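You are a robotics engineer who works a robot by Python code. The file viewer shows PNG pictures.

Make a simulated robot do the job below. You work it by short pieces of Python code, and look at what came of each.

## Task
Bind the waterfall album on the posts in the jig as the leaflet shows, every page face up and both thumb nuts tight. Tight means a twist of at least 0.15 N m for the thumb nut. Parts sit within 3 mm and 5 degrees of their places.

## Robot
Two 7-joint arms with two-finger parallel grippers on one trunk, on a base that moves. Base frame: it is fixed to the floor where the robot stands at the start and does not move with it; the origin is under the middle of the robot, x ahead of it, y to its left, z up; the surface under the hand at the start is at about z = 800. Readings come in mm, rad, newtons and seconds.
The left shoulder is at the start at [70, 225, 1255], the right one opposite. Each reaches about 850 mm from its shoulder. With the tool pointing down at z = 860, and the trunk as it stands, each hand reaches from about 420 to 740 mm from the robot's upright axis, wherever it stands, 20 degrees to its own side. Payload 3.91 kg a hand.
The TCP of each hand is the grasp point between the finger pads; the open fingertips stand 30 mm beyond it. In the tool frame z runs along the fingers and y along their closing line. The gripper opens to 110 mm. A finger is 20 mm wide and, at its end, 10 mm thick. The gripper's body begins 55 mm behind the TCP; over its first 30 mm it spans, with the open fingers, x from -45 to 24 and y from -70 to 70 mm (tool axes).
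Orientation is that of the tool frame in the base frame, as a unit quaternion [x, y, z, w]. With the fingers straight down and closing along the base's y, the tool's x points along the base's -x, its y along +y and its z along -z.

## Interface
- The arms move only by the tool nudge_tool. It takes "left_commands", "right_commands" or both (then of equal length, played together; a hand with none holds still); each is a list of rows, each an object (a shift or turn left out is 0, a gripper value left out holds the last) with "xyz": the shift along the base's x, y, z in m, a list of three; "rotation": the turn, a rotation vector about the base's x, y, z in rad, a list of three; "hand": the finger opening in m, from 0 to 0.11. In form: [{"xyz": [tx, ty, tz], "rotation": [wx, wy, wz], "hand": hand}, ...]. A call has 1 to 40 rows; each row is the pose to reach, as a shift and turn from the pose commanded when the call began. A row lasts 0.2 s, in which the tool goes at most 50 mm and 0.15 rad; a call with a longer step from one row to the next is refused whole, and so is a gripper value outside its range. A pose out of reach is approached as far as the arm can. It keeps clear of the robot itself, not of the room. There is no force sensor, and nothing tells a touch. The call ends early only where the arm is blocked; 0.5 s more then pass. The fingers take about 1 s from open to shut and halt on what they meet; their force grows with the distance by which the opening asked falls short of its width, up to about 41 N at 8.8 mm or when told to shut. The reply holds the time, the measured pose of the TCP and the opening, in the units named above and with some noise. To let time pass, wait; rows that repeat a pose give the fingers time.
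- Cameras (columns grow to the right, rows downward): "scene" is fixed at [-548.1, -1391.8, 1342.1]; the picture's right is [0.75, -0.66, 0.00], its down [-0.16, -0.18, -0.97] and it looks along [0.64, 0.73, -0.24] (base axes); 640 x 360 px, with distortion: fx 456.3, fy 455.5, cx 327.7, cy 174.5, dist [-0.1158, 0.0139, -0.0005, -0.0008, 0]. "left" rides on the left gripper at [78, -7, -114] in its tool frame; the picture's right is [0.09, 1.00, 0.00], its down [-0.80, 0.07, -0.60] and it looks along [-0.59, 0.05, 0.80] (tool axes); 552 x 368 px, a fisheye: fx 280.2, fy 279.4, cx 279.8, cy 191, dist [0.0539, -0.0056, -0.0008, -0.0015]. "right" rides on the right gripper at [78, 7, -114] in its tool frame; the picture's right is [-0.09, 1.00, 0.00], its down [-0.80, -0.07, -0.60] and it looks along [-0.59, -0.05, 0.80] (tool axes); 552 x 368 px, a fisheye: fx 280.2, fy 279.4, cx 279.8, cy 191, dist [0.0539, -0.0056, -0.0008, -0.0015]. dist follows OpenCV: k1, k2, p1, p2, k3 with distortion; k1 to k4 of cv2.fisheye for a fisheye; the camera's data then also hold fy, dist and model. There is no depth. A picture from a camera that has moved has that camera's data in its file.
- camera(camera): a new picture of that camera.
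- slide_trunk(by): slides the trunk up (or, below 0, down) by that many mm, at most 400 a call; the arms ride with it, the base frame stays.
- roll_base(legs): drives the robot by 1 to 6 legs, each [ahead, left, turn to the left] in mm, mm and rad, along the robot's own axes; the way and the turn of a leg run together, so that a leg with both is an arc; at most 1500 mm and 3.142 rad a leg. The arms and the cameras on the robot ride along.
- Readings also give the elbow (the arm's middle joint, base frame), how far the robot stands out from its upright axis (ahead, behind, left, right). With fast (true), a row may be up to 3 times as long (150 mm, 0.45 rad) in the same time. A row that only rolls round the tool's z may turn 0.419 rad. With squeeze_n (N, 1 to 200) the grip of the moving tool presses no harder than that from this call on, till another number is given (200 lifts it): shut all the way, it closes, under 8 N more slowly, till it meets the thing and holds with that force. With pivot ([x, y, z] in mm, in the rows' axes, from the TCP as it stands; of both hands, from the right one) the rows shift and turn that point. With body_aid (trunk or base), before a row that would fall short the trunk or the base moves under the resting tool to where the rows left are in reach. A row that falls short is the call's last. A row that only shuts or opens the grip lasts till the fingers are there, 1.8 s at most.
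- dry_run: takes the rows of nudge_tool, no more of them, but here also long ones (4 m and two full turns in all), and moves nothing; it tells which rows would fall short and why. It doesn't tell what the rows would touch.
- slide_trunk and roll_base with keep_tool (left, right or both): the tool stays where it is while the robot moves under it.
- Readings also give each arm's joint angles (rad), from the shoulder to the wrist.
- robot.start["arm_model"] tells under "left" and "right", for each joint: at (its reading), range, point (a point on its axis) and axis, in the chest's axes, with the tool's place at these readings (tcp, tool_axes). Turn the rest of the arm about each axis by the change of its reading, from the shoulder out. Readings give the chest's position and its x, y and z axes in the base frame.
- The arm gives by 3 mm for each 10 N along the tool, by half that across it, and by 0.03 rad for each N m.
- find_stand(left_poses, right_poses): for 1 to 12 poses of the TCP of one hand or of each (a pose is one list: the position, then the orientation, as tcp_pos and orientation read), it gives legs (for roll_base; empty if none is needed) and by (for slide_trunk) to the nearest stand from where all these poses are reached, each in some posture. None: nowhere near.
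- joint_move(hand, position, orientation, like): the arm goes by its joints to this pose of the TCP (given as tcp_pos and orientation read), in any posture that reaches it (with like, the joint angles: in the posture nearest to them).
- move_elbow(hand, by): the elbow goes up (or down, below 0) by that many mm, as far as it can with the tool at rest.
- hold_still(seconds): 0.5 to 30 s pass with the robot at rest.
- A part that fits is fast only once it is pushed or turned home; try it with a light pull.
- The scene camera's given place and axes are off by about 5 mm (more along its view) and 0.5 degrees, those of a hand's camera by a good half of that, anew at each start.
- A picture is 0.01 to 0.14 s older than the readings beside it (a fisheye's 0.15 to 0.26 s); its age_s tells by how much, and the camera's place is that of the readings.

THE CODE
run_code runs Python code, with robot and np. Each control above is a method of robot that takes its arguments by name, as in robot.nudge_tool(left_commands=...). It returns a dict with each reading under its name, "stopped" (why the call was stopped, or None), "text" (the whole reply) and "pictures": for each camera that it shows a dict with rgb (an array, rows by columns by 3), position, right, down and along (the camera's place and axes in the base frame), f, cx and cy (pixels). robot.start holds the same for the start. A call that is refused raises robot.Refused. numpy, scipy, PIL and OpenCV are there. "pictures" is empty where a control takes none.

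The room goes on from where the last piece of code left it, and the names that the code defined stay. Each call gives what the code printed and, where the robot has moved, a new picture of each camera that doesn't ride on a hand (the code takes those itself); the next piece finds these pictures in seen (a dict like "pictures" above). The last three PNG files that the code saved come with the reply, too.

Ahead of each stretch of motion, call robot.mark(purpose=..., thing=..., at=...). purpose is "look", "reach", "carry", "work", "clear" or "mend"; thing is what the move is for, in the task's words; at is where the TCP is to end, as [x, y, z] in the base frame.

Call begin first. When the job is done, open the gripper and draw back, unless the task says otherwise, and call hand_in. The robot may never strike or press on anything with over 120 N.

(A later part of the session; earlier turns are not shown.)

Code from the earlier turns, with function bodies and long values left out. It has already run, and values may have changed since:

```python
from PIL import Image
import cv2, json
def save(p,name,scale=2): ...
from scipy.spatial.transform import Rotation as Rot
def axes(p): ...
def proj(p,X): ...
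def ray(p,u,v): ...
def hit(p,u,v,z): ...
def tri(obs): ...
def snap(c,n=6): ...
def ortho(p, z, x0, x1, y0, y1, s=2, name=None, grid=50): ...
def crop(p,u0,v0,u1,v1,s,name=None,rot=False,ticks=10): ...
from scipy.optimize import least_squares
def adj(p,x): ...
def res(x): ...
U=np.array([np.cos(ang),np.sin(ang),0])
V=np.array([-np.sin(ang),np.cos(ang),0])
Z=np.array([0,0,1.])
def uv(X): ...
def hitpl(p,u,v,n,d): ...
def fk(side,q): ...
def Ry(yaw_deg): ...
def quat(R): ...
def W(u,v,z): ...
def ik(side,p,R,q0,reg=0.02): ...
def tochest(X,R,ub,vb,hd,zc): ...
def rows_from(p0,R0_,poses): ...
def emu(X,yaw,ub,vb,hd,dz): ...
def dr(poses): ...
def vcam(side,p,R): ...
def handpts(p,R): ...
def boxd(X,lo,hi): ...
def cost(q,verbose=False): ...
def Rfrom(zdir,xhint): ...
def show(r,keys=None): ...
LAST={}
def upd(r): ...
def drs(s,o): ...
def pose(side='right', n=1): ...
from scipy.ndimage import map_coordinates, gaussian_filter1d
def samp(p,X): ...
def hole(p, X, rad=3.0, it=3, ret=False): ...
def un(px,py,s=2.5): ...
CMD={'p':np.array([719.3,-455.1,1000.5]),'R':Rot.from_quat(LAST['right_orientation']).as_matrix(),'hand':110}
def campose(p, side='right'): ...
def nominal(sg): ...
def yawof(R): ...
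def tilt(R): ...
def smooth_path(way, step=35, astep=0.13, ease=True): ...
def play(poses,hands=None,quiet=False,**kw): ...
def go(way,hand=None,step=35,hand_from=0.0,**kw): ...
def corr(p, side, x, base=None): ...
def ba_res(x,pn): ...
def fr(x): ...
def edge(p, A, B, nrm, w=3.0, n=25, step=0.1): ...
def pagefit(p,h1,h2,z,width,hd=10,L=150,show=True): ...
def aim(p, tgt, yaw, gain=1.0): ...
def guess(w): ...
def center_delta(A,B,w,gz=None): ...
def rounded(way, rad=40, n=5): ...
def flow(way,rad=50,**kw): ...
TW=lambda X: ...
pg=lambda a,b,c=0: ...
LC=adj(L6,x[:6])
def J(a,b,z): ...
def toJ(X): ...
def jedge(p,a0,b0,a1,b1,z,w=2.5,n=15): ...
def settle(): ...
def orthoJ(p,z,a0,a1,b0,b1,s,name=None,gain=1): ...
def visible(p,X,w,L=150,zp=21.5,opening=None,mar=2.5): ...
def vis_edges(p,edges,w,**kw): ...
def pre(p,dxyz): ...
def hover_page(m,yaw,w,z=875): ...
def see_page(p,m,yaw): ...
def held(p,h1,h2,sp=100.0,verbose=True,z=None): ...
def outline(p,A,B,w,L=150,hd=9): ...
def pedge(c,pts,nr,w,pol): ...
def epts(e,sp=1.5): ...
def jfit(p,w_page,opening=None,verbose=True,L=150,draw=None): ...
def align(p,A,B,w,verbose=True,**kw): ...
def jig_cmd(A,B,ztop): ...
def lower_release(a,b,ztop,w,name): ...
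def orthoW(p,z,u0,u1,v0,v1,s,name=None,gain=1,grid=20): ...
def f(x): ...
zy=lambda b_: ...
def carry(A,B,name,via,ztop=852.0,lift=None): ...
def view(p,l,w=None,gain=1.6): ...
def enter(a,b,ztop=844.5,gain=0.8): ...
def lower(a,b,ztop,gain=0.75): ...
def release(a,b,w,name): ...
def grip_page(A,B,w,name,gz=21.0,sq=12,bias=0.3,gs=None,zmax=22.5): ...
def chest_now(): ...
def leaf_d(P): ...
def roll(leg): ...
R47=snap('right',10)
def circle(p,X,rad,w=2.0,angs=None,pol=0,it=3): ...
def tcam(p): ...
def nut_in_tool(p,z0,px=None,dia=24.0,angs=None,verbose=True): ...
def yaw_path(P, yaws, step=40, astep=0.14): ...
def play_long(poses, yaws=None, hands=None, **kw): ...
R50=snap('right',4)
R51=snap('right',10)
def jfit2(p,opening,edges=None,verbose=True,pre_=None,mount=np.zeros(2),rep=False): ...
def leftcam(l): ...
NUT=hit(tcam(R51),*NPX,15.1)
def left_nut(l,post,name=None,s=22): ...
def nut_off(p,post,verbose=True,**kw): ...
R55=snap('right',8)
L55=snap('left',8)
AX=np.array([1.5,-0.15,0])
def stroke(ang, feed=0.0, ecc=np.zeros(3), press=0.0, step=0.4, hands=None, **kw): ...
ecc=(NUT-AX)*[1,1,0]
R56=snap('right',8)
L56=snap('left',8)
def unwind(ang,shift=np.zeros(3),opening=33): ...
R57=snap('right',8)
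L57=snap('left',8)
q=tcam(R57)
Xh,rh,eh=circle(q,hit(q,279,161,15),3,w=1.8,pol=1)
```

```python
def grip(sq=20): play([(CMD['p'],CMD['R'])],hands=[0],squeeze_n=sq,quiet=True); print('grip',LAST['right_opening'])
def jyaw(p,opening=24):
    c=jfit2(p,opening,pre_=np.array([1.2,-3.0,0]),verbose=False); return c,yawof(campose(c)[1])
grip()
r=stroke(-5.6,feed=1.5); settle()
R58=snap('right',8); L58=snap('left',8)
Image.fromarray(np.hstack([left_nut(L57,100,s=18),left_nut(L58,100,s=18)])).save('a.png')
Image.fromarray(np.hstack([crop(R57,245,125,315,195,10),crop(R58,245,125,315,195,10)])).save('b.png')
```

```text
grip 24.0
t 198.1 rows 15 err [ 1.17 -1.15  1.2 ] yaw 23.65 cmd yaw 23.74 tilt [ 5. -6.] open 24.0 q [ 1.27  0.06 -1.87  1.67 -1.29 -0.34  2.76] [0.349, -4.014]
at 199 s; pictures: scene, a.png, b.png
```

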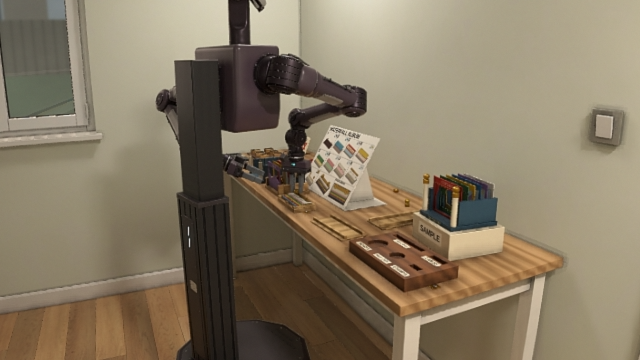

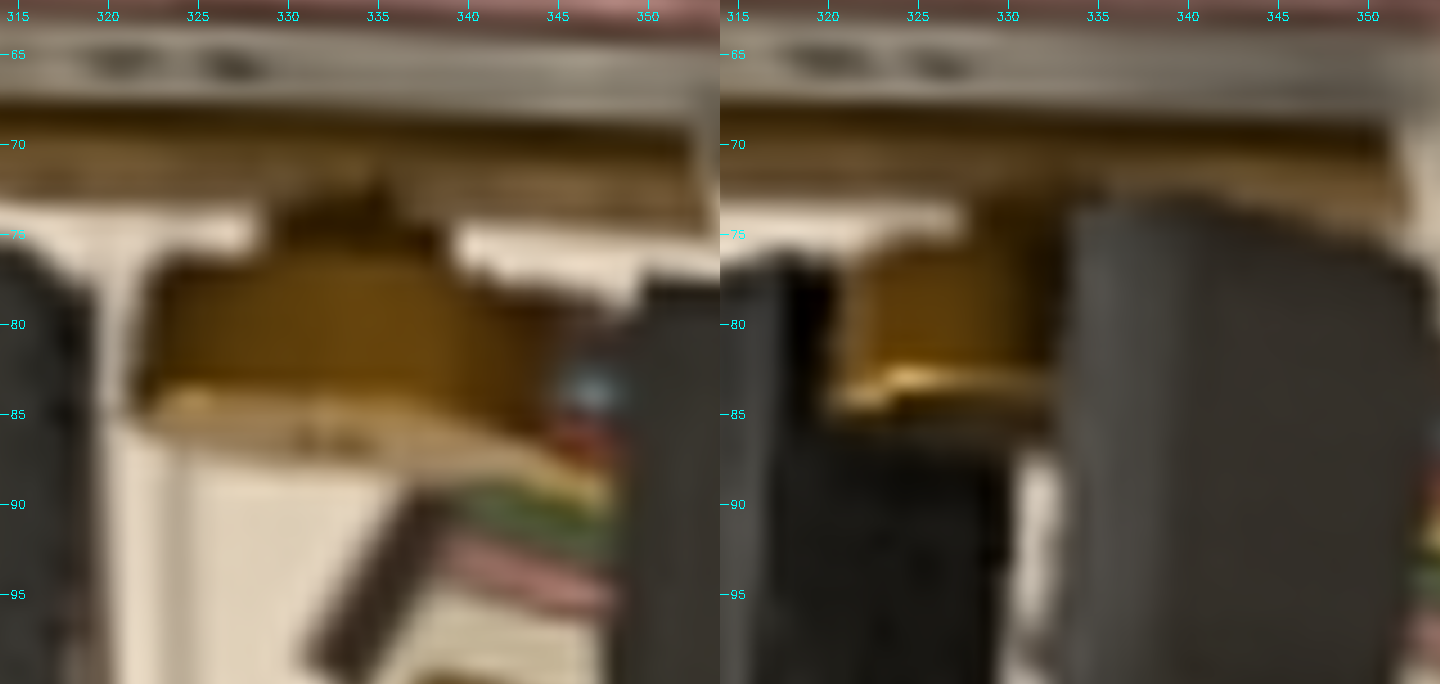

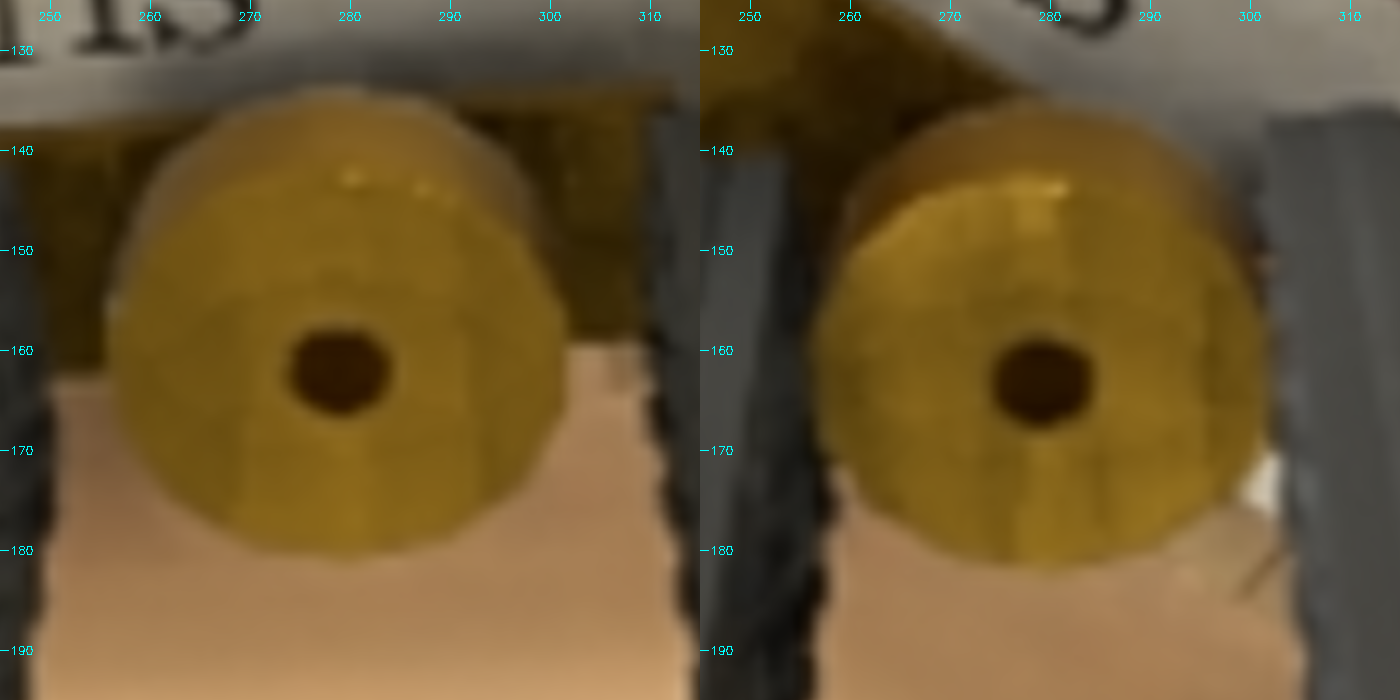

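```python
def nut_height(l,post):
    # rows of the bar's foot and of the nut's top in the left camera, as heights in the jig frame
    c=dict(LC); c['rgb']=l['rgb']; out={}
    for nm,a_,bs,z0,w_,pol in [('white/bar',-8,np.linspace(post-22,post-12,8) if post==100 else np.linspace(12,22,8),836,2.5,-1),('nut top front',-12,post+np.linspace(-3,3,7),851.5,3.5,1)]:
        pts=np.array([J(a_,b_,z0) for b_ in bs]); g,G=pedge(c,pts,Z,w_,pol); out[nm]=round(z0+float(np.median(g)),2)
    out['diff']=round(out['nut top front']-out['white/bar'],2); return out
print('before',nut_height(L57,100))
unwind(5.6,shift=Z*0.5); settle()
R59=snap('right',8); L59=snap('left',8); c,o=nut_off(R59,100); print(nut_height(L59,100))
q=tcam(R59); Xh,rh,eh=circle(q,hit(q,279,162,15),3,w=1.8,pol=1); print(proj(q,Xh),Xh)
grip()
r=stroke(-5.6,feed=1.0); settle()
R60=snap('right',8); L60=snap('left',8)
Image.fromarray(np.hstack([left_nut(L59,100,s=18),left_nut(L60,100,s=18)])).save('a.png')
Image.fromarray(np.hstack([crop(R59,245,125,315,195,10),crop(R60,245,125,315,195,10)])).save('b.png')
```

```text
before {'white/bar': 836.0, 'nut top front': 853.6, 'diff': 17.6}
t 202.9 err [1.48 0.38 1.5 ] yaw -15.17 open 33.1 q [ 1.64 -0.15 -2.24  1.74 -0.89 -0.04 -2.61] [5.934, -0.524]
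jfit2 n 152 rms 0.131 adj [-1.21 -1.48  3.41] [ 0.26 -2.29 -0.29] tcp [  1.82  99.74 866.28]
nut top vs post [ -1.41  -0.39 851.18]
{'white/bar': 836.0, 'nut top front': 852.7, 'diff': 16.7}
[279.15 163.12] [ 1.06 -0.08 15.  ]
grip 23.5
t 207.8 rows 15 err [-0.51  0.04  1.4 ] yaw 23.32 cmd yaw 23.74 tilt [6. 1.] open 23.5 q [ 1.26  0.06 -1.86  1.67 -1.29 -0.35  2.76] [0.349, -4.014]
at 208 s; pictures: scene, a.png, b.png
```

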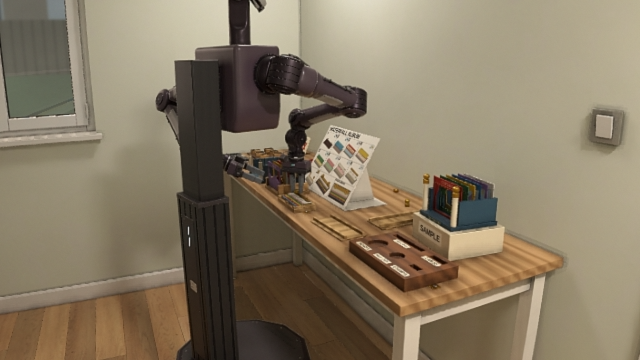

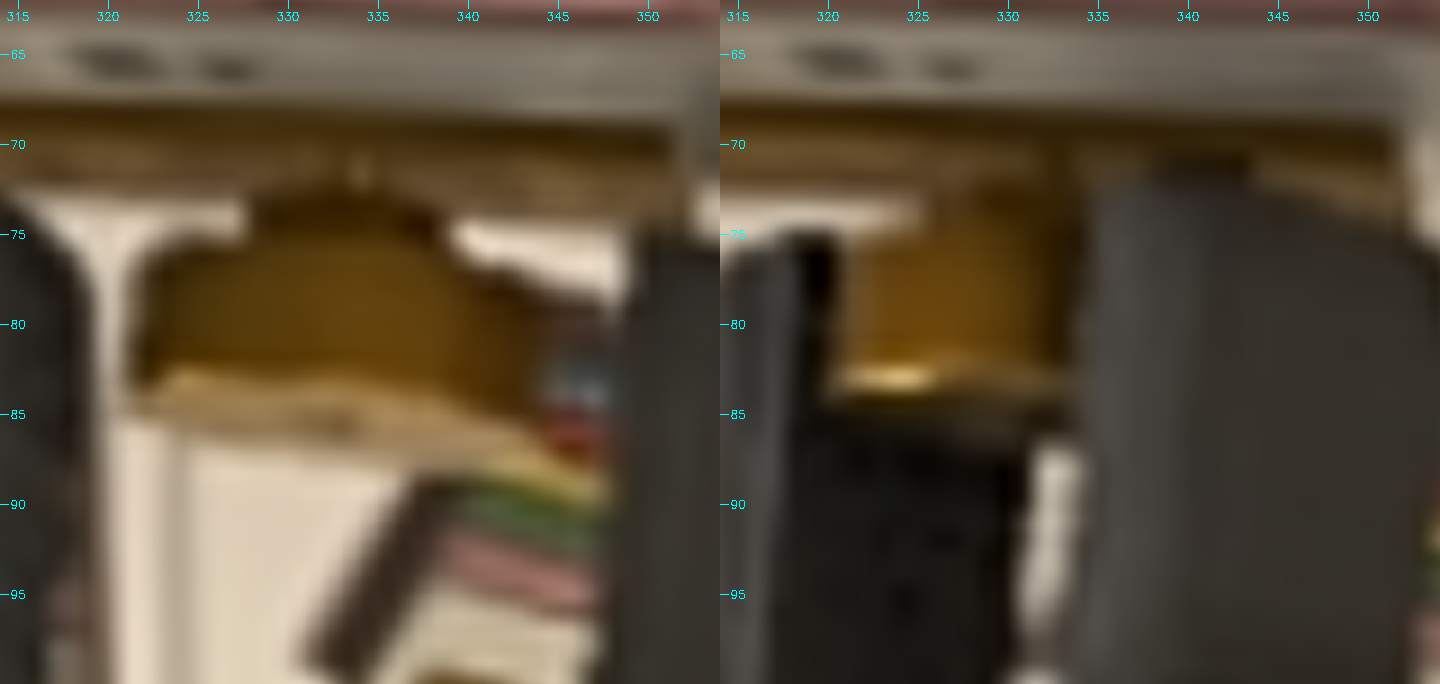

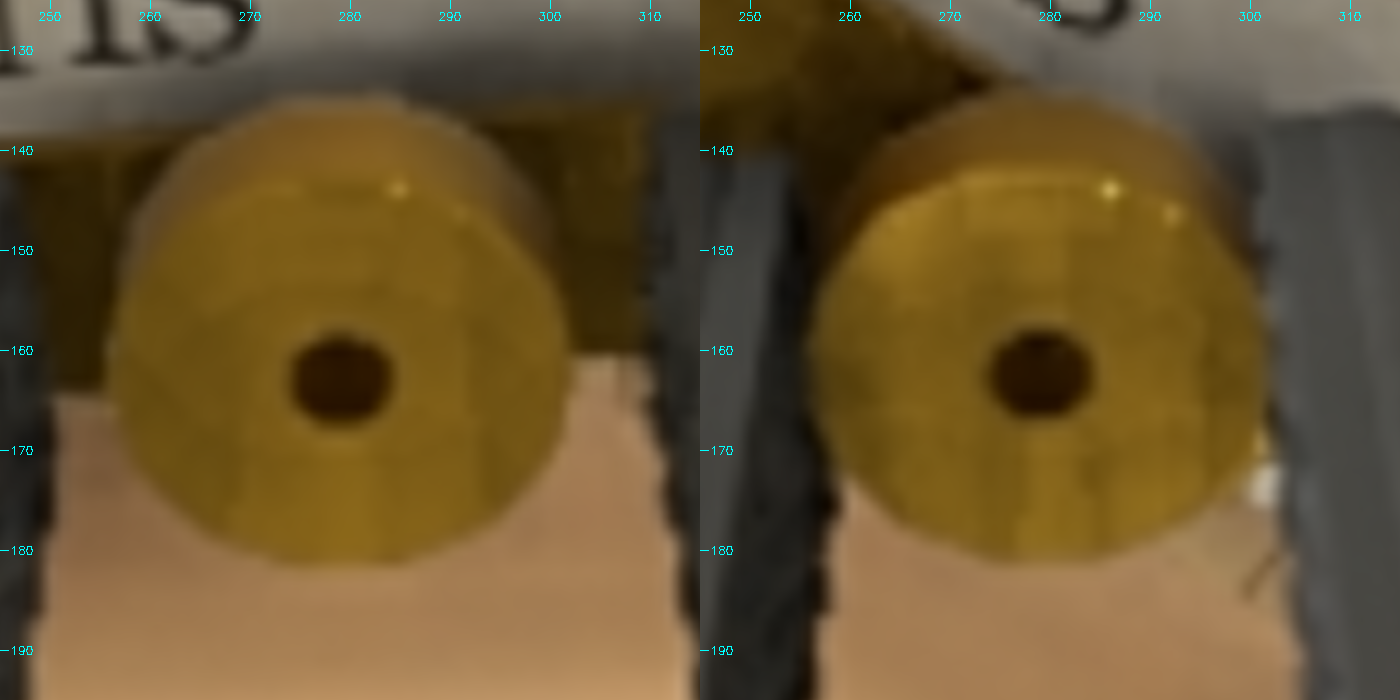

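```python
def facet(p,z=15.0,verbose=True):
    q=tcam(p); Xh,rh,eh=circle(q,hit(q,279,162,z),3,w=1.8,pol=1); out=[]
    for angs,zz,pol in ((np.arange(118,243,1.5),0,0),(np.arange(-48,49,1.5),8.0,0)):
        th=np.radians(angs); D=np.stack([np.cos(th),np.sin(th),0*th],-1); g=np.arange(-1.3,1.3,0.03); X=Xh+[0,0,zz]
        I=samp(q,X+(12.1+g)[None,:,None]*D[:,None,:]); G=np.linalg.norm(gaussian_filter1d(I,8,axis=1,order=1,mode='nearest'),axis=-1)
        w_=np.clip(G-0.6*G.max(1,keepdims=True),0,None); r_=(w_*g).sum(1)/w_.sum(1); wt=np.sqrt(G.max(1)/G.max())
        M=np.stack([np.ones_like(th),np.cos(th),np.sin(th),np.cos(2*th),np.sin(2*th),np.cos(16*th),np.sin(16*th)],-1)
        co=np.linalg.lstsq(M*wt[:,None],r_*wt,rcond=None)[0]; out.append((round(np.degrees(np.arctan2(co[6],co[5]))/16%22.5,1),round(np.hypot(co[5],co[6]),3)))
    if verbose: print('hole px',proj(q,Xh),'facet phase (deg, amp) far/near',[(float(a),float(b)) for a,b in out])
    return out
for p in (R55,R56,R57,R58,R59,R60): facet(p)
unwind(5.6,shift=Z*0.4); settle()
R61=snap('right',10); L61=snap('left',8); c,o=nut_off(R61,100); print(nut_height(L61,100)); facet(R61)
grip()
r=stroke(-5.6,feed=0.9); settle()
R62=snap('right',10); L62=snap('left',8); facet(R62)
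Image.fromarray(np.hstack([left_nut(L61,100,s=18),left_nut(L62,100,s=18)])).save('a.png')
Image.fromarray(np.hstack([crop(R61,245,125,315,195,10),crop(R62,245,125,315,195,10)])).save('b.png')
```

```text
hole px [278.83 159.7 ] facet phase (deg, amp) far/near [(4.0, 0.064), (19.9, 0.053)]
hole px [278.93 159.68] facet phase (deg, amp) far/near [(6.1, 0.103), (22.4, 0.088)]
hole px [278.98 162.23] facet phase (deg, amp) far/near [(1.1, 0.045), (3.0, 0.112)]
hole px [279.27 163.37] facet phase (deg, amp) far/near [(17.9, 0.045), (0.5, 0.071)]
hole px [279.15 163.12] facet phase (deg, amp) far/near [(13.3, 0.048), (7.6, 0.038)]
hole px [279.1  162.46] facet phase (deg, amp) far/near [(15.2, 0.066), (13.7, 0.065)]
t 212.5 err [ 1.38 -0.79 -0.3 ] yaw -15.29 open 32.5 q [ 1.64 -0.14 -2.25  1.74 -0.89 -0.04 -2.61] [5.934, -0.524]
jfit2 n 160 rms 0.121 adj [-1.28 -1.43  4.12] [-0.02 -1.87  0.62] tcp [  2.31  98.78 865.89]
nut top vs post [ -0.98  -1.34 850.8 ]
{'white/bar': 836.0, 'nut top front': 852.1, 'diff': 16.1}
hole px [280.66 162.02] facet phase (deg, amp) far/near [(0.6, 0.038), (7.0, 0.046)]
grip 23.3
t 217.5 rows 15 err [1.26 1.15 1.5 ] yaw 23.43 cmd yaw 23.74 tilt [3. 4.] open 22.4 q [ 1.26  0.06 -1.86  1.66 -1.28 -0.35  2.76] [0.349, -4.014]
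hole px [279.18 161.7 ] facet phase (deg, amp) far/near [(13.8, 0.021), (9.1, 0.066)]
at 218 s; pictures: scene, a.png, b.png
```

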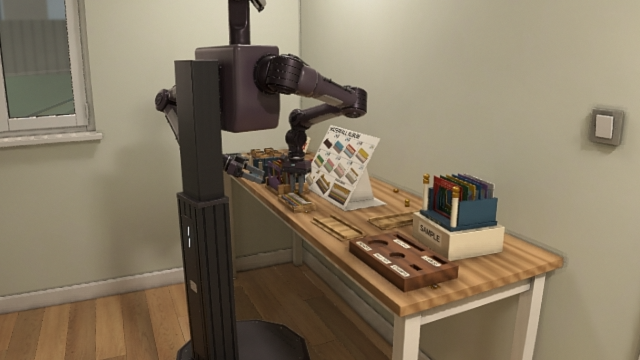

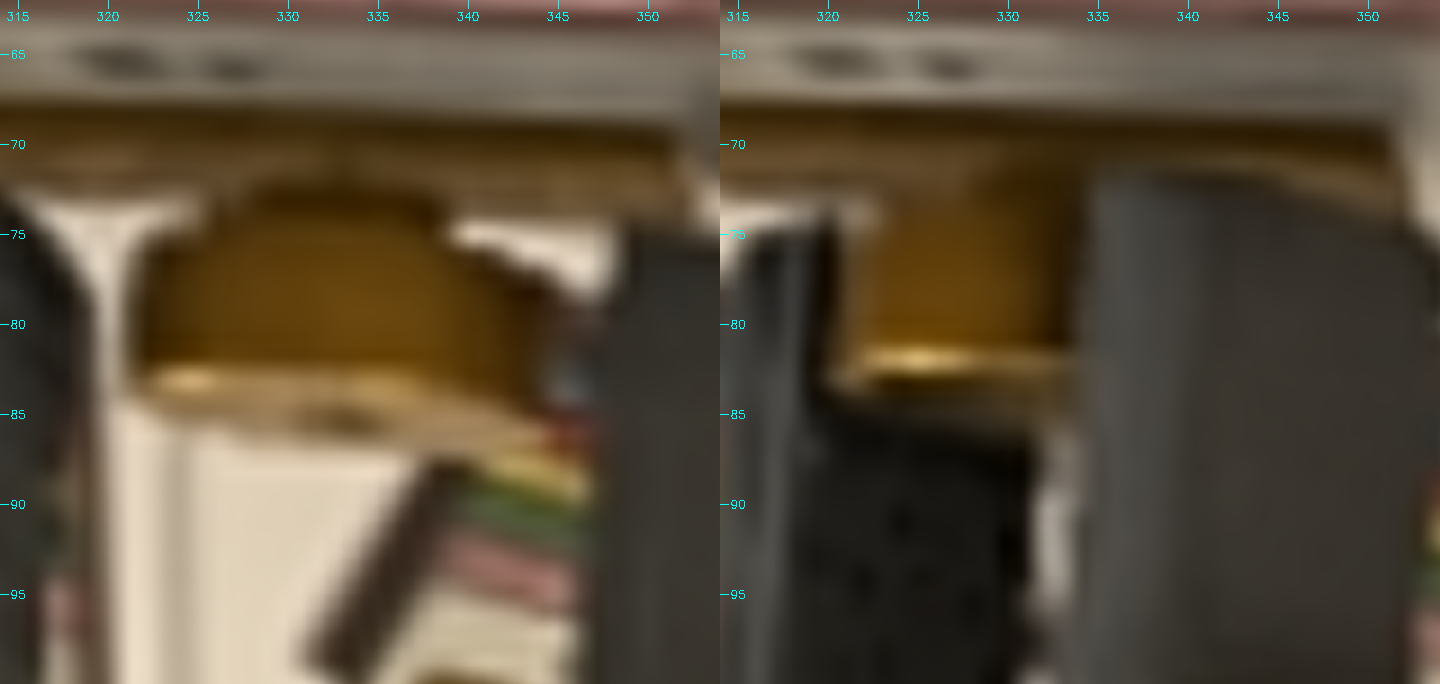

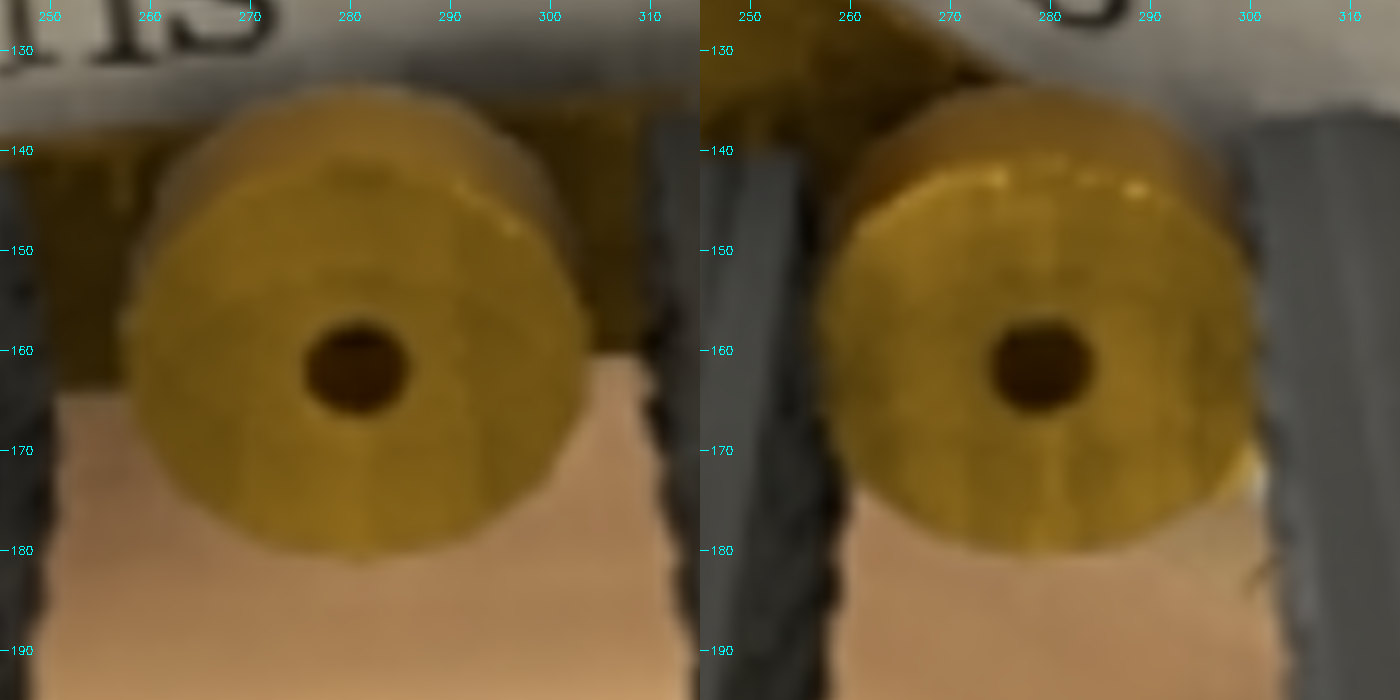

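```python
def rel_pose(p1,p2,zplane=None):
    # small motion of the right camera between two pictures, from tracked background features
    g1=cv2.cvtColor(np.clip(p1['rgb'],0,255).astype(np.uint8),cv2.COLOR_RGB2GRAY); g2=cv2.cvtColor(np.clip(p2['rgb'],0,255).astype(np.uint8),cv2.COLOR_RGB2GRAY)
    m=np.zeros_like(g1); m[8:222,10:542]=255; cv2.fillPoly(m,[np.array([[215,122],[345,116],[385,240],[175,245]])],0)
    f=cv2.goodFeaturesToTrack(g1,400,0.02,4,mask=m); f2,st,er=cv2.calcOpticalFlowPyrLK(g1,g2,f,None,winSize=(13,13),maxLevel=2)
    ok=st[:,0]==1; f=f[ok,0]; f2=f2[ok,0]
    X=[]
    for u_,v_ in f:
        x_=hit(p1,u_,v_,830); j_=toJ(x_); X.append(x_ if (-70<j_[0]<20 and -37<j_[1]<137) else hit(p1,u_,v_,804))
    X=np.array(X); ok=(X@U>400)&(X@U<612)&(X@V<215); X=X[ok]; f2=f2[ok]
    s=least_squares(lambda x:np.r_[(proj(adj(p1,x),X)-f2).ravel()/0.1,x[:2]/0.003],np.zeros(6),x_scale=[.001]*3+[1]*3,loss='cauchy')
    print('features',len(X),'rot mrad',s.x[:3]*1000,'shift',s.x[3:],'med res px',round(np.median(np.abs(s.fun))*0.1,3),'-> twist N m',round(-s.x[2]/0.03,2)); return s.x
def loosen(opening=33):
    play([(CMD['p'],CMD['R'])],hands=[opening],quiet=True); settle(); return snap('right',8)
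def wind_back(ang,shift=np.zeros(3)):
    n=int(np.ceil(ang/0.41))+1; w_=np.ones(n); w_[0]=w_[-1]=0.5; f_=np.cumsum(w_)/w_.sum()
    rows=[{'xyz':(shift*min(1,2.5*f)/1000).tolist(),'rotation':[0,0,float(ang*f)]} for f in f_]
    r=upd(robot.nudge_tool(right_commands=rows)); CMD['p']=CMD['p']+shift; CMD['R']=Rot.from_euler('z',ang).as_matrix()@CMD['R']; t,R=pose()
    if r['stopped']: print('STOPPED',r['stopped'],r['text'])
    print('t',r['clock'],'err',uv(t-CMD['p']),'yaw',round(yawof(R),2),'open',r['right_opening'],'q',np.array(r['right_joint angles']))
R63=loosen(); L63=snap('left',8); rel_pose(R62,R63); print(yawof(campose(R62)[1]),yawof(campose(R63)[1]))
def spectrum(p,z,px,angs,dz=0):
    q=tcam(p); Xh,rh,eh=circle(q,hit(q,*px,z),3,w=1.8,pol=1); th=np.radians(angs); D=np.stack([np.cos(th),np.sin(th),0*th],-1); g=np.arange(-1.3,1.3,0.03)
    I=samp(q,Xh+[0,0,dz]+(12.1+g)[None,:,None]*D[:,None,:]); G=np.linalg.norm(gaussian_filter1d(I,8,axis=1,order=1,mode='nearest'),axis=-1)
    w_=np.clip(G-0.6*G.max(1,keepdims=True),0,None); r_=(w_*g).sum(1)/w_.sum(1); out={}
    for n in (8,10,12,14,16,18,20,24,28,32):
        M=np.stack([np.ones_like(th),np.cos(th),np.sin(th),np.cos(2*th),np.sin(2*th),np.cos(n*th),np.sin(n*th)],-1); co=np.linalg.lstsq(M,r_,rcond=None)[0]; out[n]=round(float(np.hypot(co[5],co[6])),3)
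    print(out)
spectrum(R47,51,(282.8,135.9),np.arange(0,360,2.)); spectrum(R50,15,(279,159),np.arange(118,243,1.5)); spectrum(R50,15,(279,159),np.arange(-55,55,1.5),8)
Image.fromarray(np.hstack([left_nut(L63,100,s=18),crop(R63,245,125,315,193.5,10)[:684]])).save('a.png')
```

```text
features 159 rot mrad [-2.89  2.25  4.63] shift [-0.41 -0.55  0.02] med res px 0.04 -> twist N m -0.15
23.292286158218673 23.62256642822109
{8: 0.007, 10: 0.04, 12: 0.009, 14: 0.108, 16: 0.032, 18: 0.029, 20: 0.021, 24: 0.034, 28: 0.027, 32: 0.006}
{8: 0.201, 10: 0.157, 12: 0.087, 14: 0.042, 16: 0.032, 18: 0.017, 20: 0.02, 24: 0.093, 28: 0.067, 32: 0.045}
{8: 0.016, 10: 0.024, 12: 0.022, 14: 0.1, 16: 0.087, 18: 0.014, 20: 0.039, 24: 0.012, 28: 0.014, 32: 0.012}
at 219 s; pictures: scene, a.png
```

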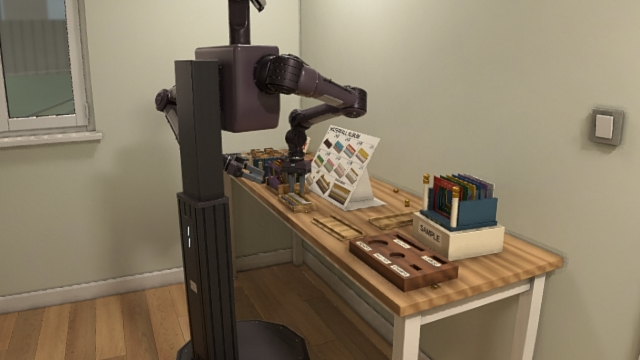

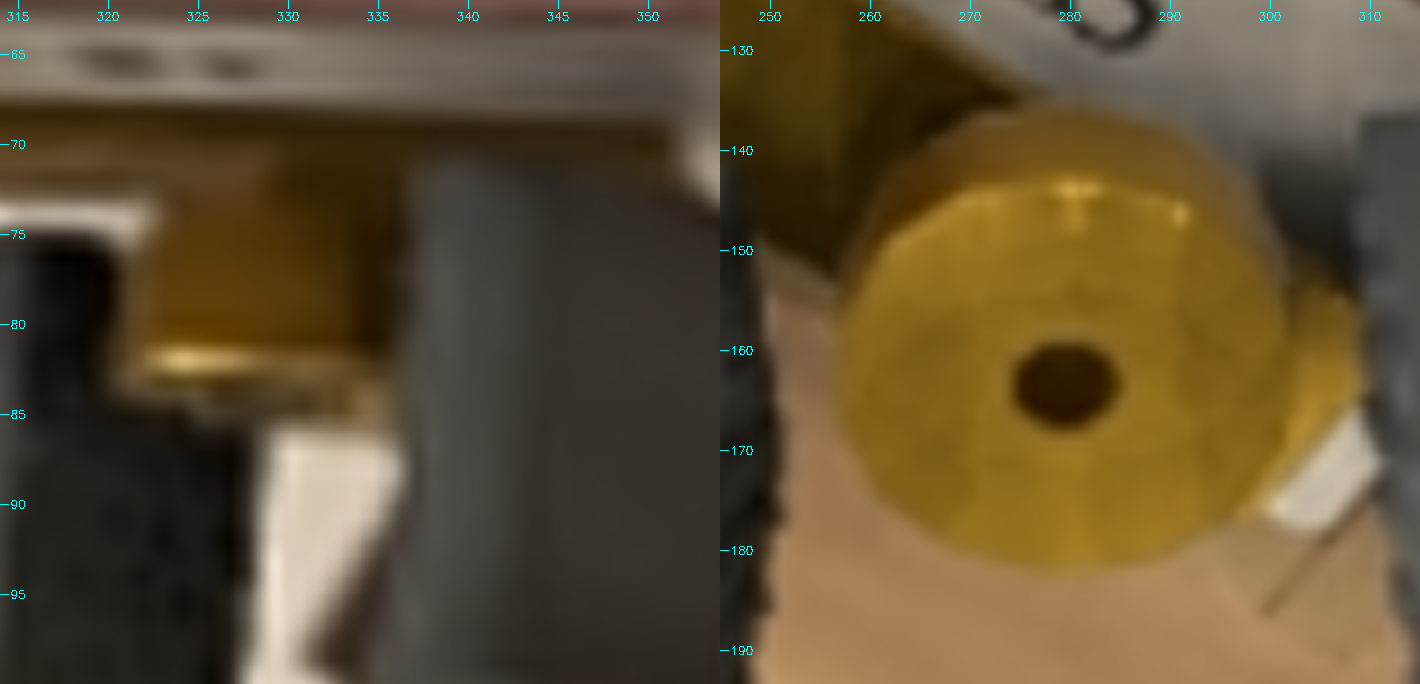

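```python
def facet(p,z=15.0,verbose=True,px=(279,162)):
    q=tcam(p); Xh,rh,eh=circle(q,hit(q,*px,z),3,w=1.8,pol=1); out=[]
    for angs,zz in ((np.arange(122,239,1.5),0),(np.arange(-48,49,1.5),8.0)):
        th=np.radians(angs); D=np.stack([np.cos(th),np.sin(th),0*th],-1); g=np.arange(-1.3,1.3,0.03); X=Xh+[0,0,zz]
        I=samp(q,X+(12.1+g)[None,:,None]*D[:,None,:]); G=np.linalg.norm(gaussian_filter1d(I,8,axis=1,order=1,mode='nearest'),axis=-1)
        w_=np.clip(G-0.6*G.max(1,keepdims=True),0,None); r_=(w_*g).sum(1)/w_.sum(1); wt=(G.max(1)/G.max())
        M=np.stack([np.ones_like(th),np.cos(th),np.sin(th),np.cos(14*th),np.sin(14*th)],-1)
        co=least_squares(lambda c_:(M@c_-r_)*wt,np.zeros(5),loss='cauchy',f_scale=0.08).x; out.append((round(float(np.degrees(np.arctan2(co[4],co[3]))/14%(360/14)),1),round(float(np.hypot(co[3],co[4])),3)))
    if verbose: print('hole px',proj(q,Xh),'facet phase (deg, amp) far/near',out)
    return out
for nm,p in dict(R50=R50,R51=R51,R55=R55,R56=R56,R57=R57,R58=R58,R59=R59,R60=R60,R61=R61,R62=R62,R63=R63).items(): print(nm,end=' '); facet(p)
```

```text
R50 hole px [279.39 159.64] facet phase (deg, amp) far/near [(0.8, 0.048), (24.4, 0.107)]
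R51 hole px [278.83 159.53] facet phase (deg, amp) far/near [(24.2, 0.147), (22.1, 0.073)]
R55 hole px [278.83 159.7 ] facet phase (deg, amp) far/near [(24.6, 0.122), (24.8, 0.024)]
R56 hole px [278.93 159.68] facet phase (deg, amp) far/near [(25.5, 0.097), (24.9, 0.08)]
R57 hole px [278.98 162.23] facet phase (deg, amp) far/near [(2.3, 0.108), (1.7, 0.078)]
R58 hole px [279.27 163.37] facet phase (deg, amp) far/near [(2.0, 0.12), (4.6, 0.056)]
R59 hole px [279.15 163.12] facet phase (deg, amp) far/near [(15.0, 0.102), (13.5, 0.037)]
R60 hole px [279.1  162.46] facet phase (deg, amp) far/near [(16.4, 0.092), (16.1, 0.107)]
R61 hole px [280.66 162.02] facet phase (deg, amp) far/near [(1.8, 0.158), (3.1, 0.069)]
R62 hole px [279.18 161.7 ] facet phase (deg, amp) far/near [(9.0, 0.081), (11.7, 0.077)]
R63 hole px [279.5  163.57] facet phase (deg, amp) far/near [(9.0, 0.084), (9.4, 0.075)]
at 219 s; pictures: none, as the robot has not moved
```

```python
robot.mark(purpose='work',thing='left thumb nut',at=CMD['p'].tolist())
wind_back(np.radians(40)); grip(24); settle()
R64=snap('right',10); facet(R64)
stroke(-np.radians(20),step=0.1); settle(); R65=snap('right',10); facet(R65)
stroke(-np.radians(20),step=0.1); settle(); R66=snap('right',10); facet(R66)
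L66=snap('left',8)
Image.fromarray(np.hstack([crop(p,248,127,310,190,8) for p in (R64,R65,R66)])).save('a.png'); left_nut(L66,100,'b.png',s=16)
```

```text
t 220.2 err [2.01 1.46 1.3 ] yaw 63.85 open 32.7 q [ 1.35  0.02 -1.96  1.67 -1.21 -0.27  2.1 ]
grip 22.5
hole px [279.32 162.56] facet phase (deg, amp) far/near [(4.4, 0.187), (21.6, 0.092)]
t 222.8 rows 4 err [-0.39  0.39  1.2 ] yaw 43.69 cmd yaw 43.74 tilt [ 3. -0.] open 22.3 q [ 1.31  0.04 -1.91  1.67 -1.25 -0.3   2.43] [0.698, -3.665]
hole px [279.23 162.54] facet phase (deg, amp) far/near [(4.2, 0.108), (0.1, 0.088)]
t 224.4 rows 4 err [-0.24  0.22  1.1 ] yaw 23.54 cmd yaw 23.74 tilt [ 3. -1.] open 22.3 q [ 1.25  0.06 -1.85  1.66 -1.29 -0.35  2.75] [0.349, -4.014]
hole px [279.22 162.59] facet phase (deg, amp) far/near [(4.8, 0.127), (1.0, 0.035)]
at 225 s; pictures: scene, a.png, b.png
```

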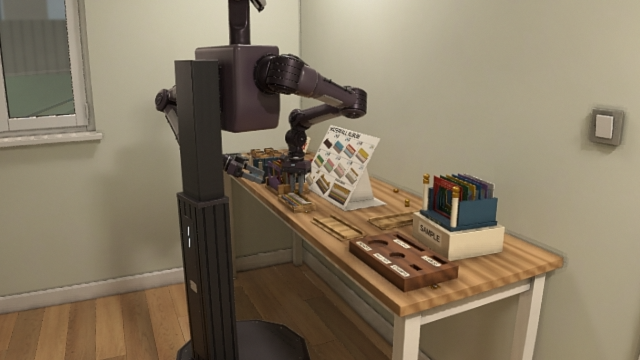

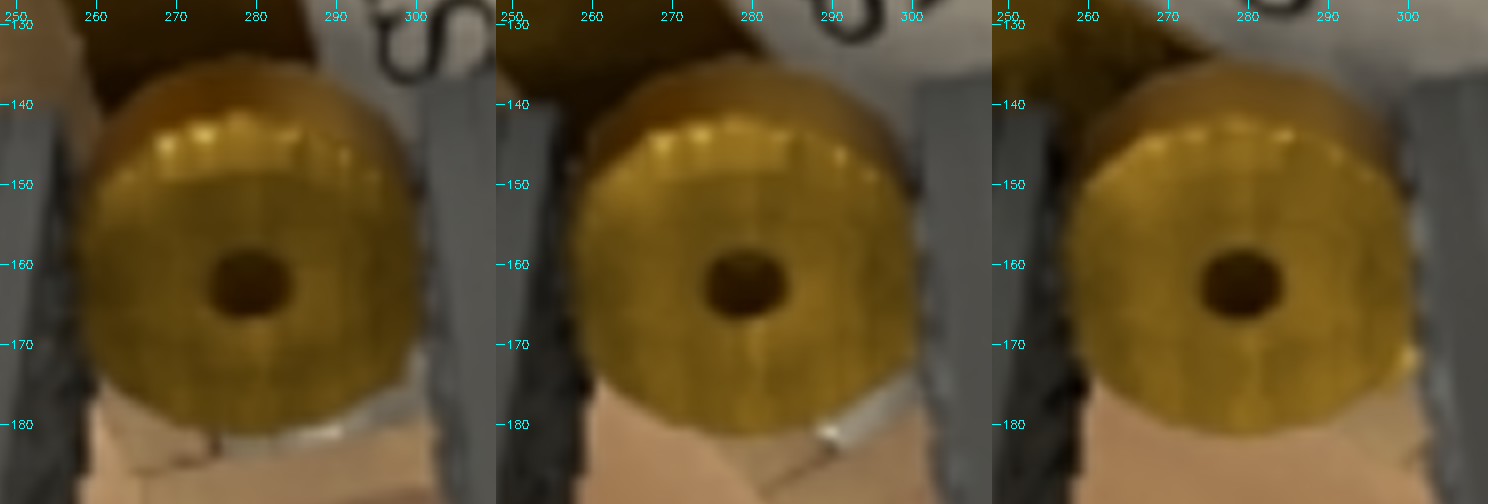

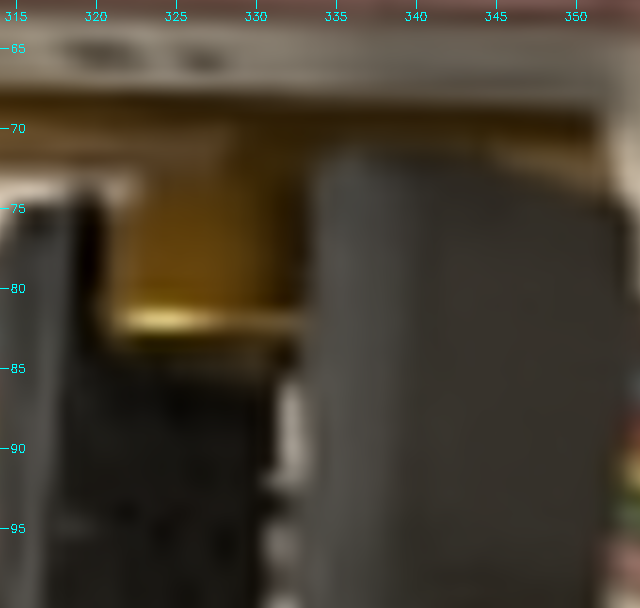

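```python
play([(CMD['p'],CMD['R'])],hands=[33],quiet=True)
wind_back(5.6,shift=Z*0.3); settle()
R67=snap('right',10); L67=snap('left',8); c,o=nut_off(R67,100); print(nut_height(L67,100)); facet(R67)
grip(14); settle(); R68=snap('right',10); facet(R68)
stroke(-2.8,feed=0.3,step=0.3); settle(); R69=snap('right',10); L69=snap('left',8); facet(R69); print(nut_height(L69,100))
Image.fromarray(np.hstack([crop(p,248,127,310,190,8) for p in (R67,R68,R69)])).save('a.png'); Image.fromarray(np.hstack([left_nut(L67,100,s=18),left_nut(L69,100,s=18)])).save('b.png')
```

```text
t 229.4 err [ 1.81 -1.6   0.  ] yaw -15.51 open 33.6 q [ 1.63 -0.14 -2.25  1.74 -0.89 -0.05 -2.6 ]
jfit2 n 158 rms 0.123 adj [-1.02 -1.32  3.31] [ 0.06 -2.3  -0.82] tcp [  2.47  98.78 864.57]
nut top vs post [ -0.78  -1.37 849.47]
{'white/bar': 836.0, 'nut top front': 851.1, 'diff': 15.1}
hole px [280.94 161.95] facet phase (deg, amp) far/near [(15.5, 0.104), (10.2, 0.041)]
grip 23.1
hole px [279.35 163.39] facet phase (deg, amp) far/near [(13.1, 0.147), (8.5, 0.043)]
t 234.5 rows 11 err [-0.63 -1.03  0.9 ] yaw 184.36 cmd yaw 184.17 tilt [-5.  3.] open 23.5 q [ 1.28  0.06 -1.88  1.67 -1.26 -0.32 -0.04] [3.142, -3.316]
hole px [278.46 162.52] facet phase (deg, amp) far/near [(24.9, 0.096), (9.3, 0.12)]
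{'white/bar': 836.0, 'nut top front': 851.1, 'diff': 15.1}
at 235 s; pictures: scene, a.png, b.png
```

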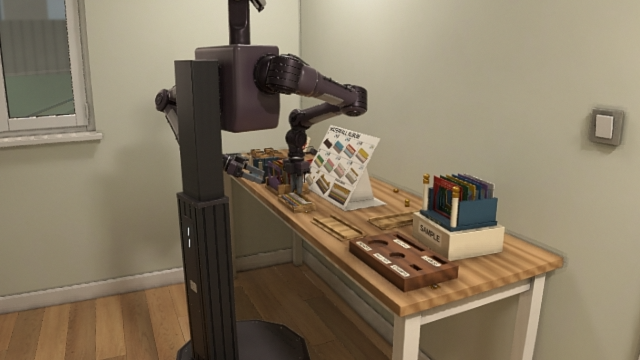

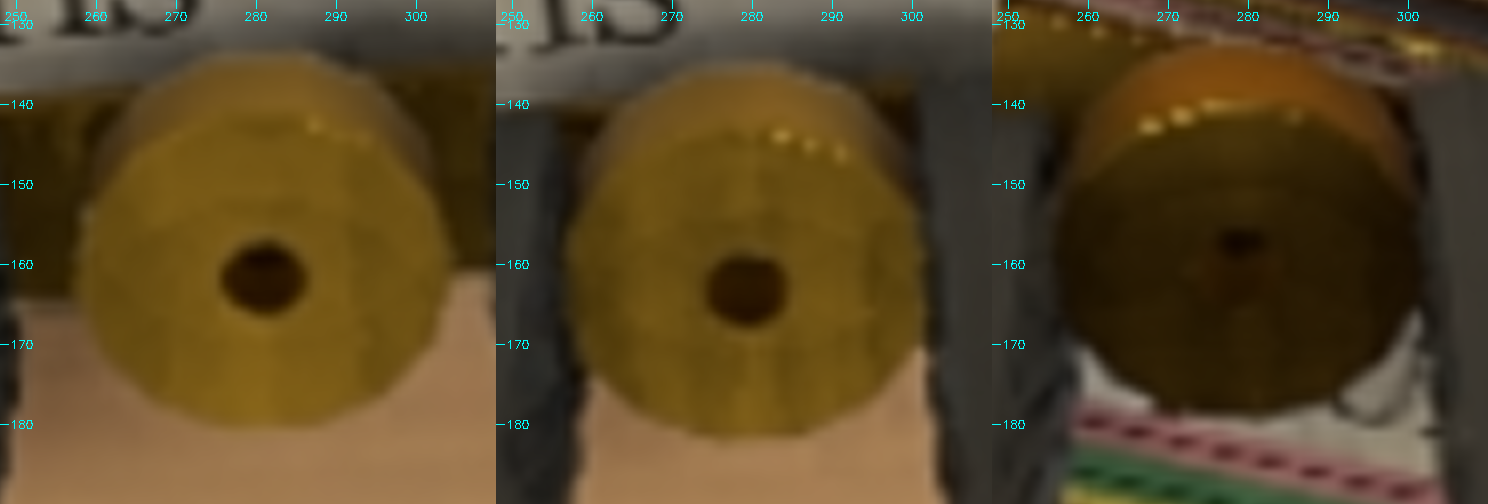

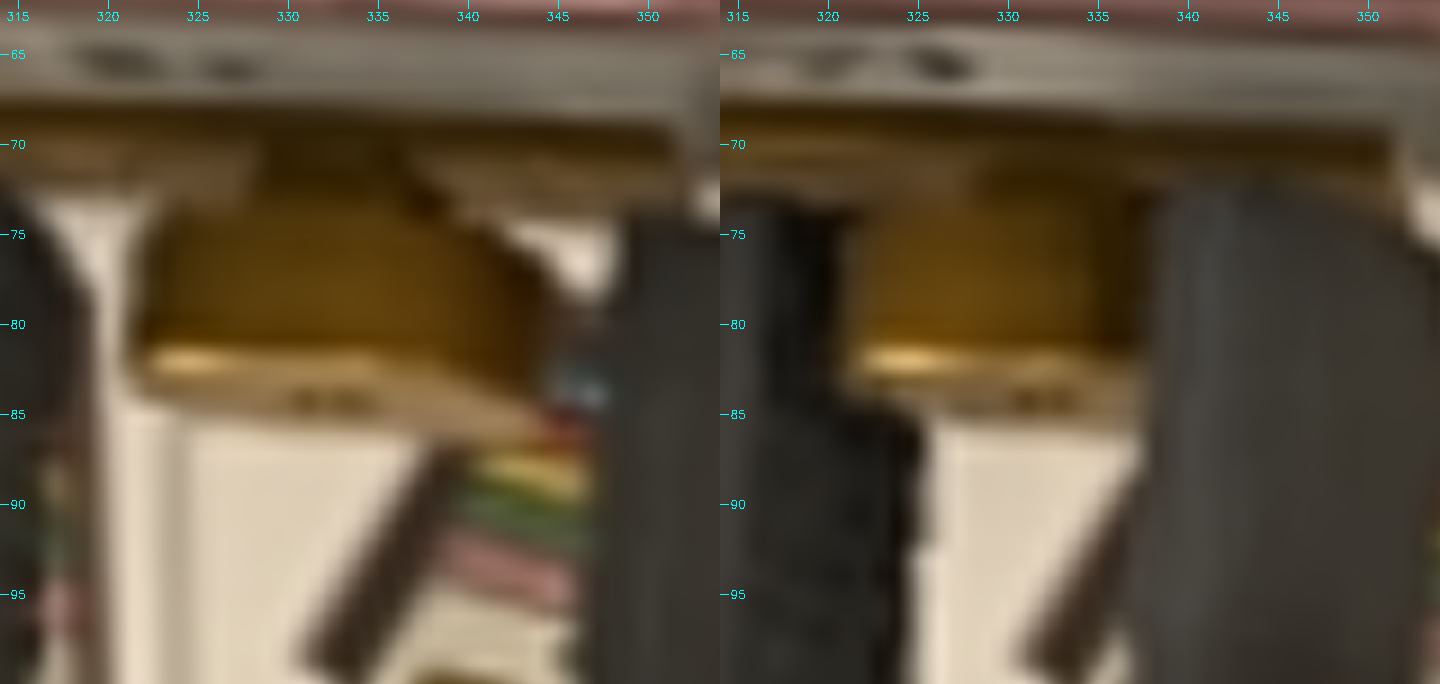

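```python
import inspect
print(CMD, yawof(CMD['R']))
```

```text
{'p': array([519.18,  -1.58, 865.2 ]), 'R': array([[ 1.  ,  0.07,  0.  ],
       [ 0.07, -1.  ,  0.  ],
       [ 0.  ,  0.  , -1.  ]]), 'hand': 0} 184.17181736336954
at 235 s; pictures: none, as the robot has not moved
```

```python
from PIL import Image
p=snap('right',10); l=snap('left',10)
print(nut_height(l,100)); 
try: facet(p)
except Exception as e: print(e)
left_nut(l,100,'l.png')
im=np.clip(p['rgb']*1.5,0,255).astype(np.uint8); Image.fromarray(im).resize((1104,736),Image.LANCZOS).save('r.png')
print(LAST['right_opening'], LAST['right_joint angles'])
```

```text
{'white/bar': 836.0, 'nut top front': 851.1, 'diff': 15.1}
hole px [278.78 159.43] facet phase (deg, amp) far/near [(22.0, 0.063), (2.9, 0.116)]
23.4 [1.278, 0.059, -1.883, 1.67, -1.264, -0.321, -0.044]
at 235 s; pictures: l.png, r.png
```

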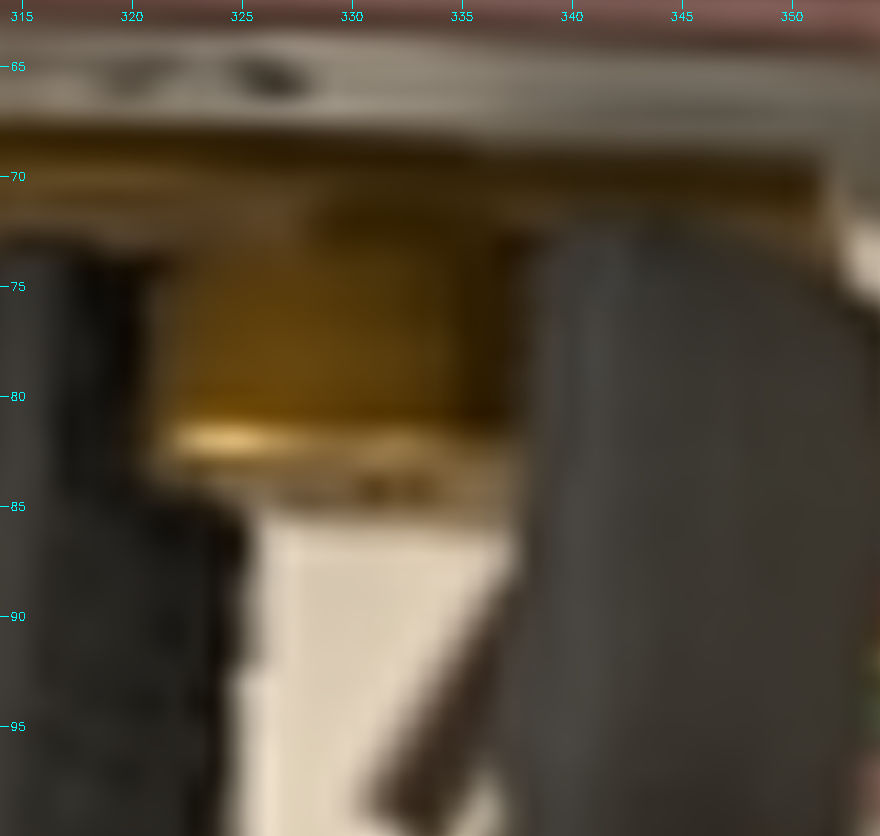

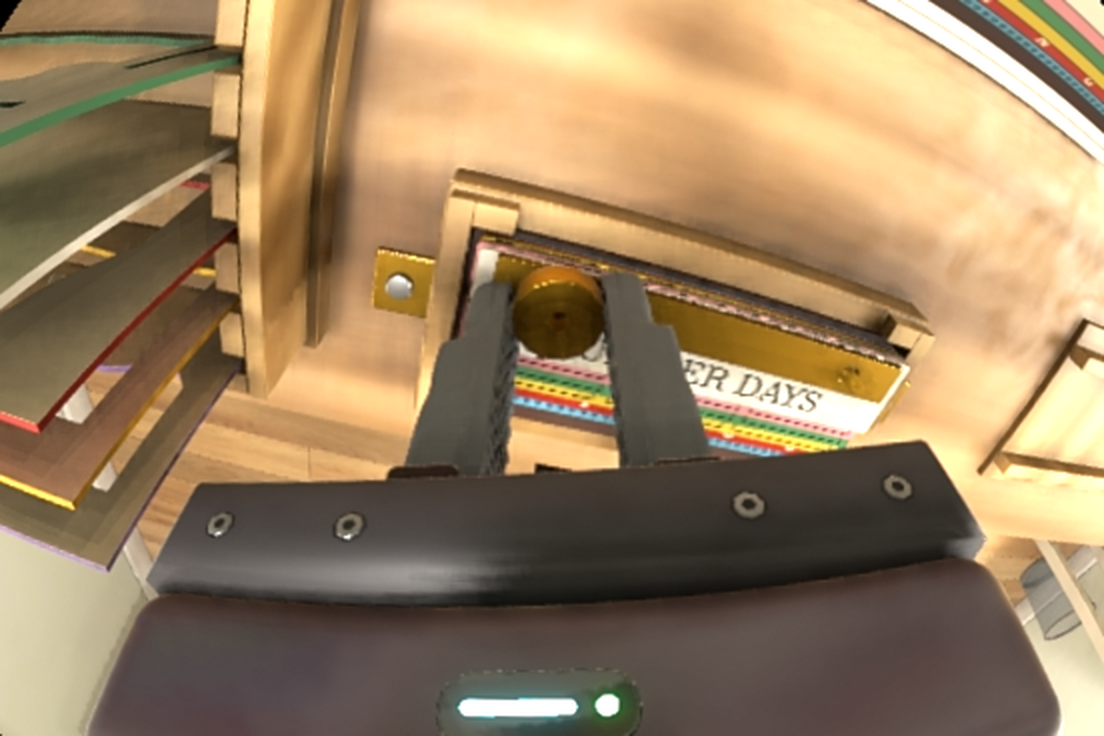

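```python
robot.mark(purpose='work',thing='left thumb nut',at=CMD['p'].round(1).tolist())
stroke(-np.radians(115)); settle()
p1=snap('right',10); l=snap('left',10)
print(nut_height(l,100)); facet(p1)
crop(p1,245,125,315,190,12,'r.png')
left_nut(l,100,'l.png')
```

```text
t 236.9 rows 7 err [0.9  0.95 1.7 ] yaw 69.22 cmd yaw 69.17 tilt [ 2. -4.] open 23.4 q [ 1.31  0.03 -1.92  1.66 -1.24 -0.29  1.99] [1.047, -3.665]
{'white/bar': 836.0, 'nut top front': 851.8, 'diff': 15.8}
hole px [279.16 162.39] facet phase (deg, amp) far/near [(11.0, 0.111), (18.7, 0.087)]
at 237 s; pictures: scene, r.png, l.png
```

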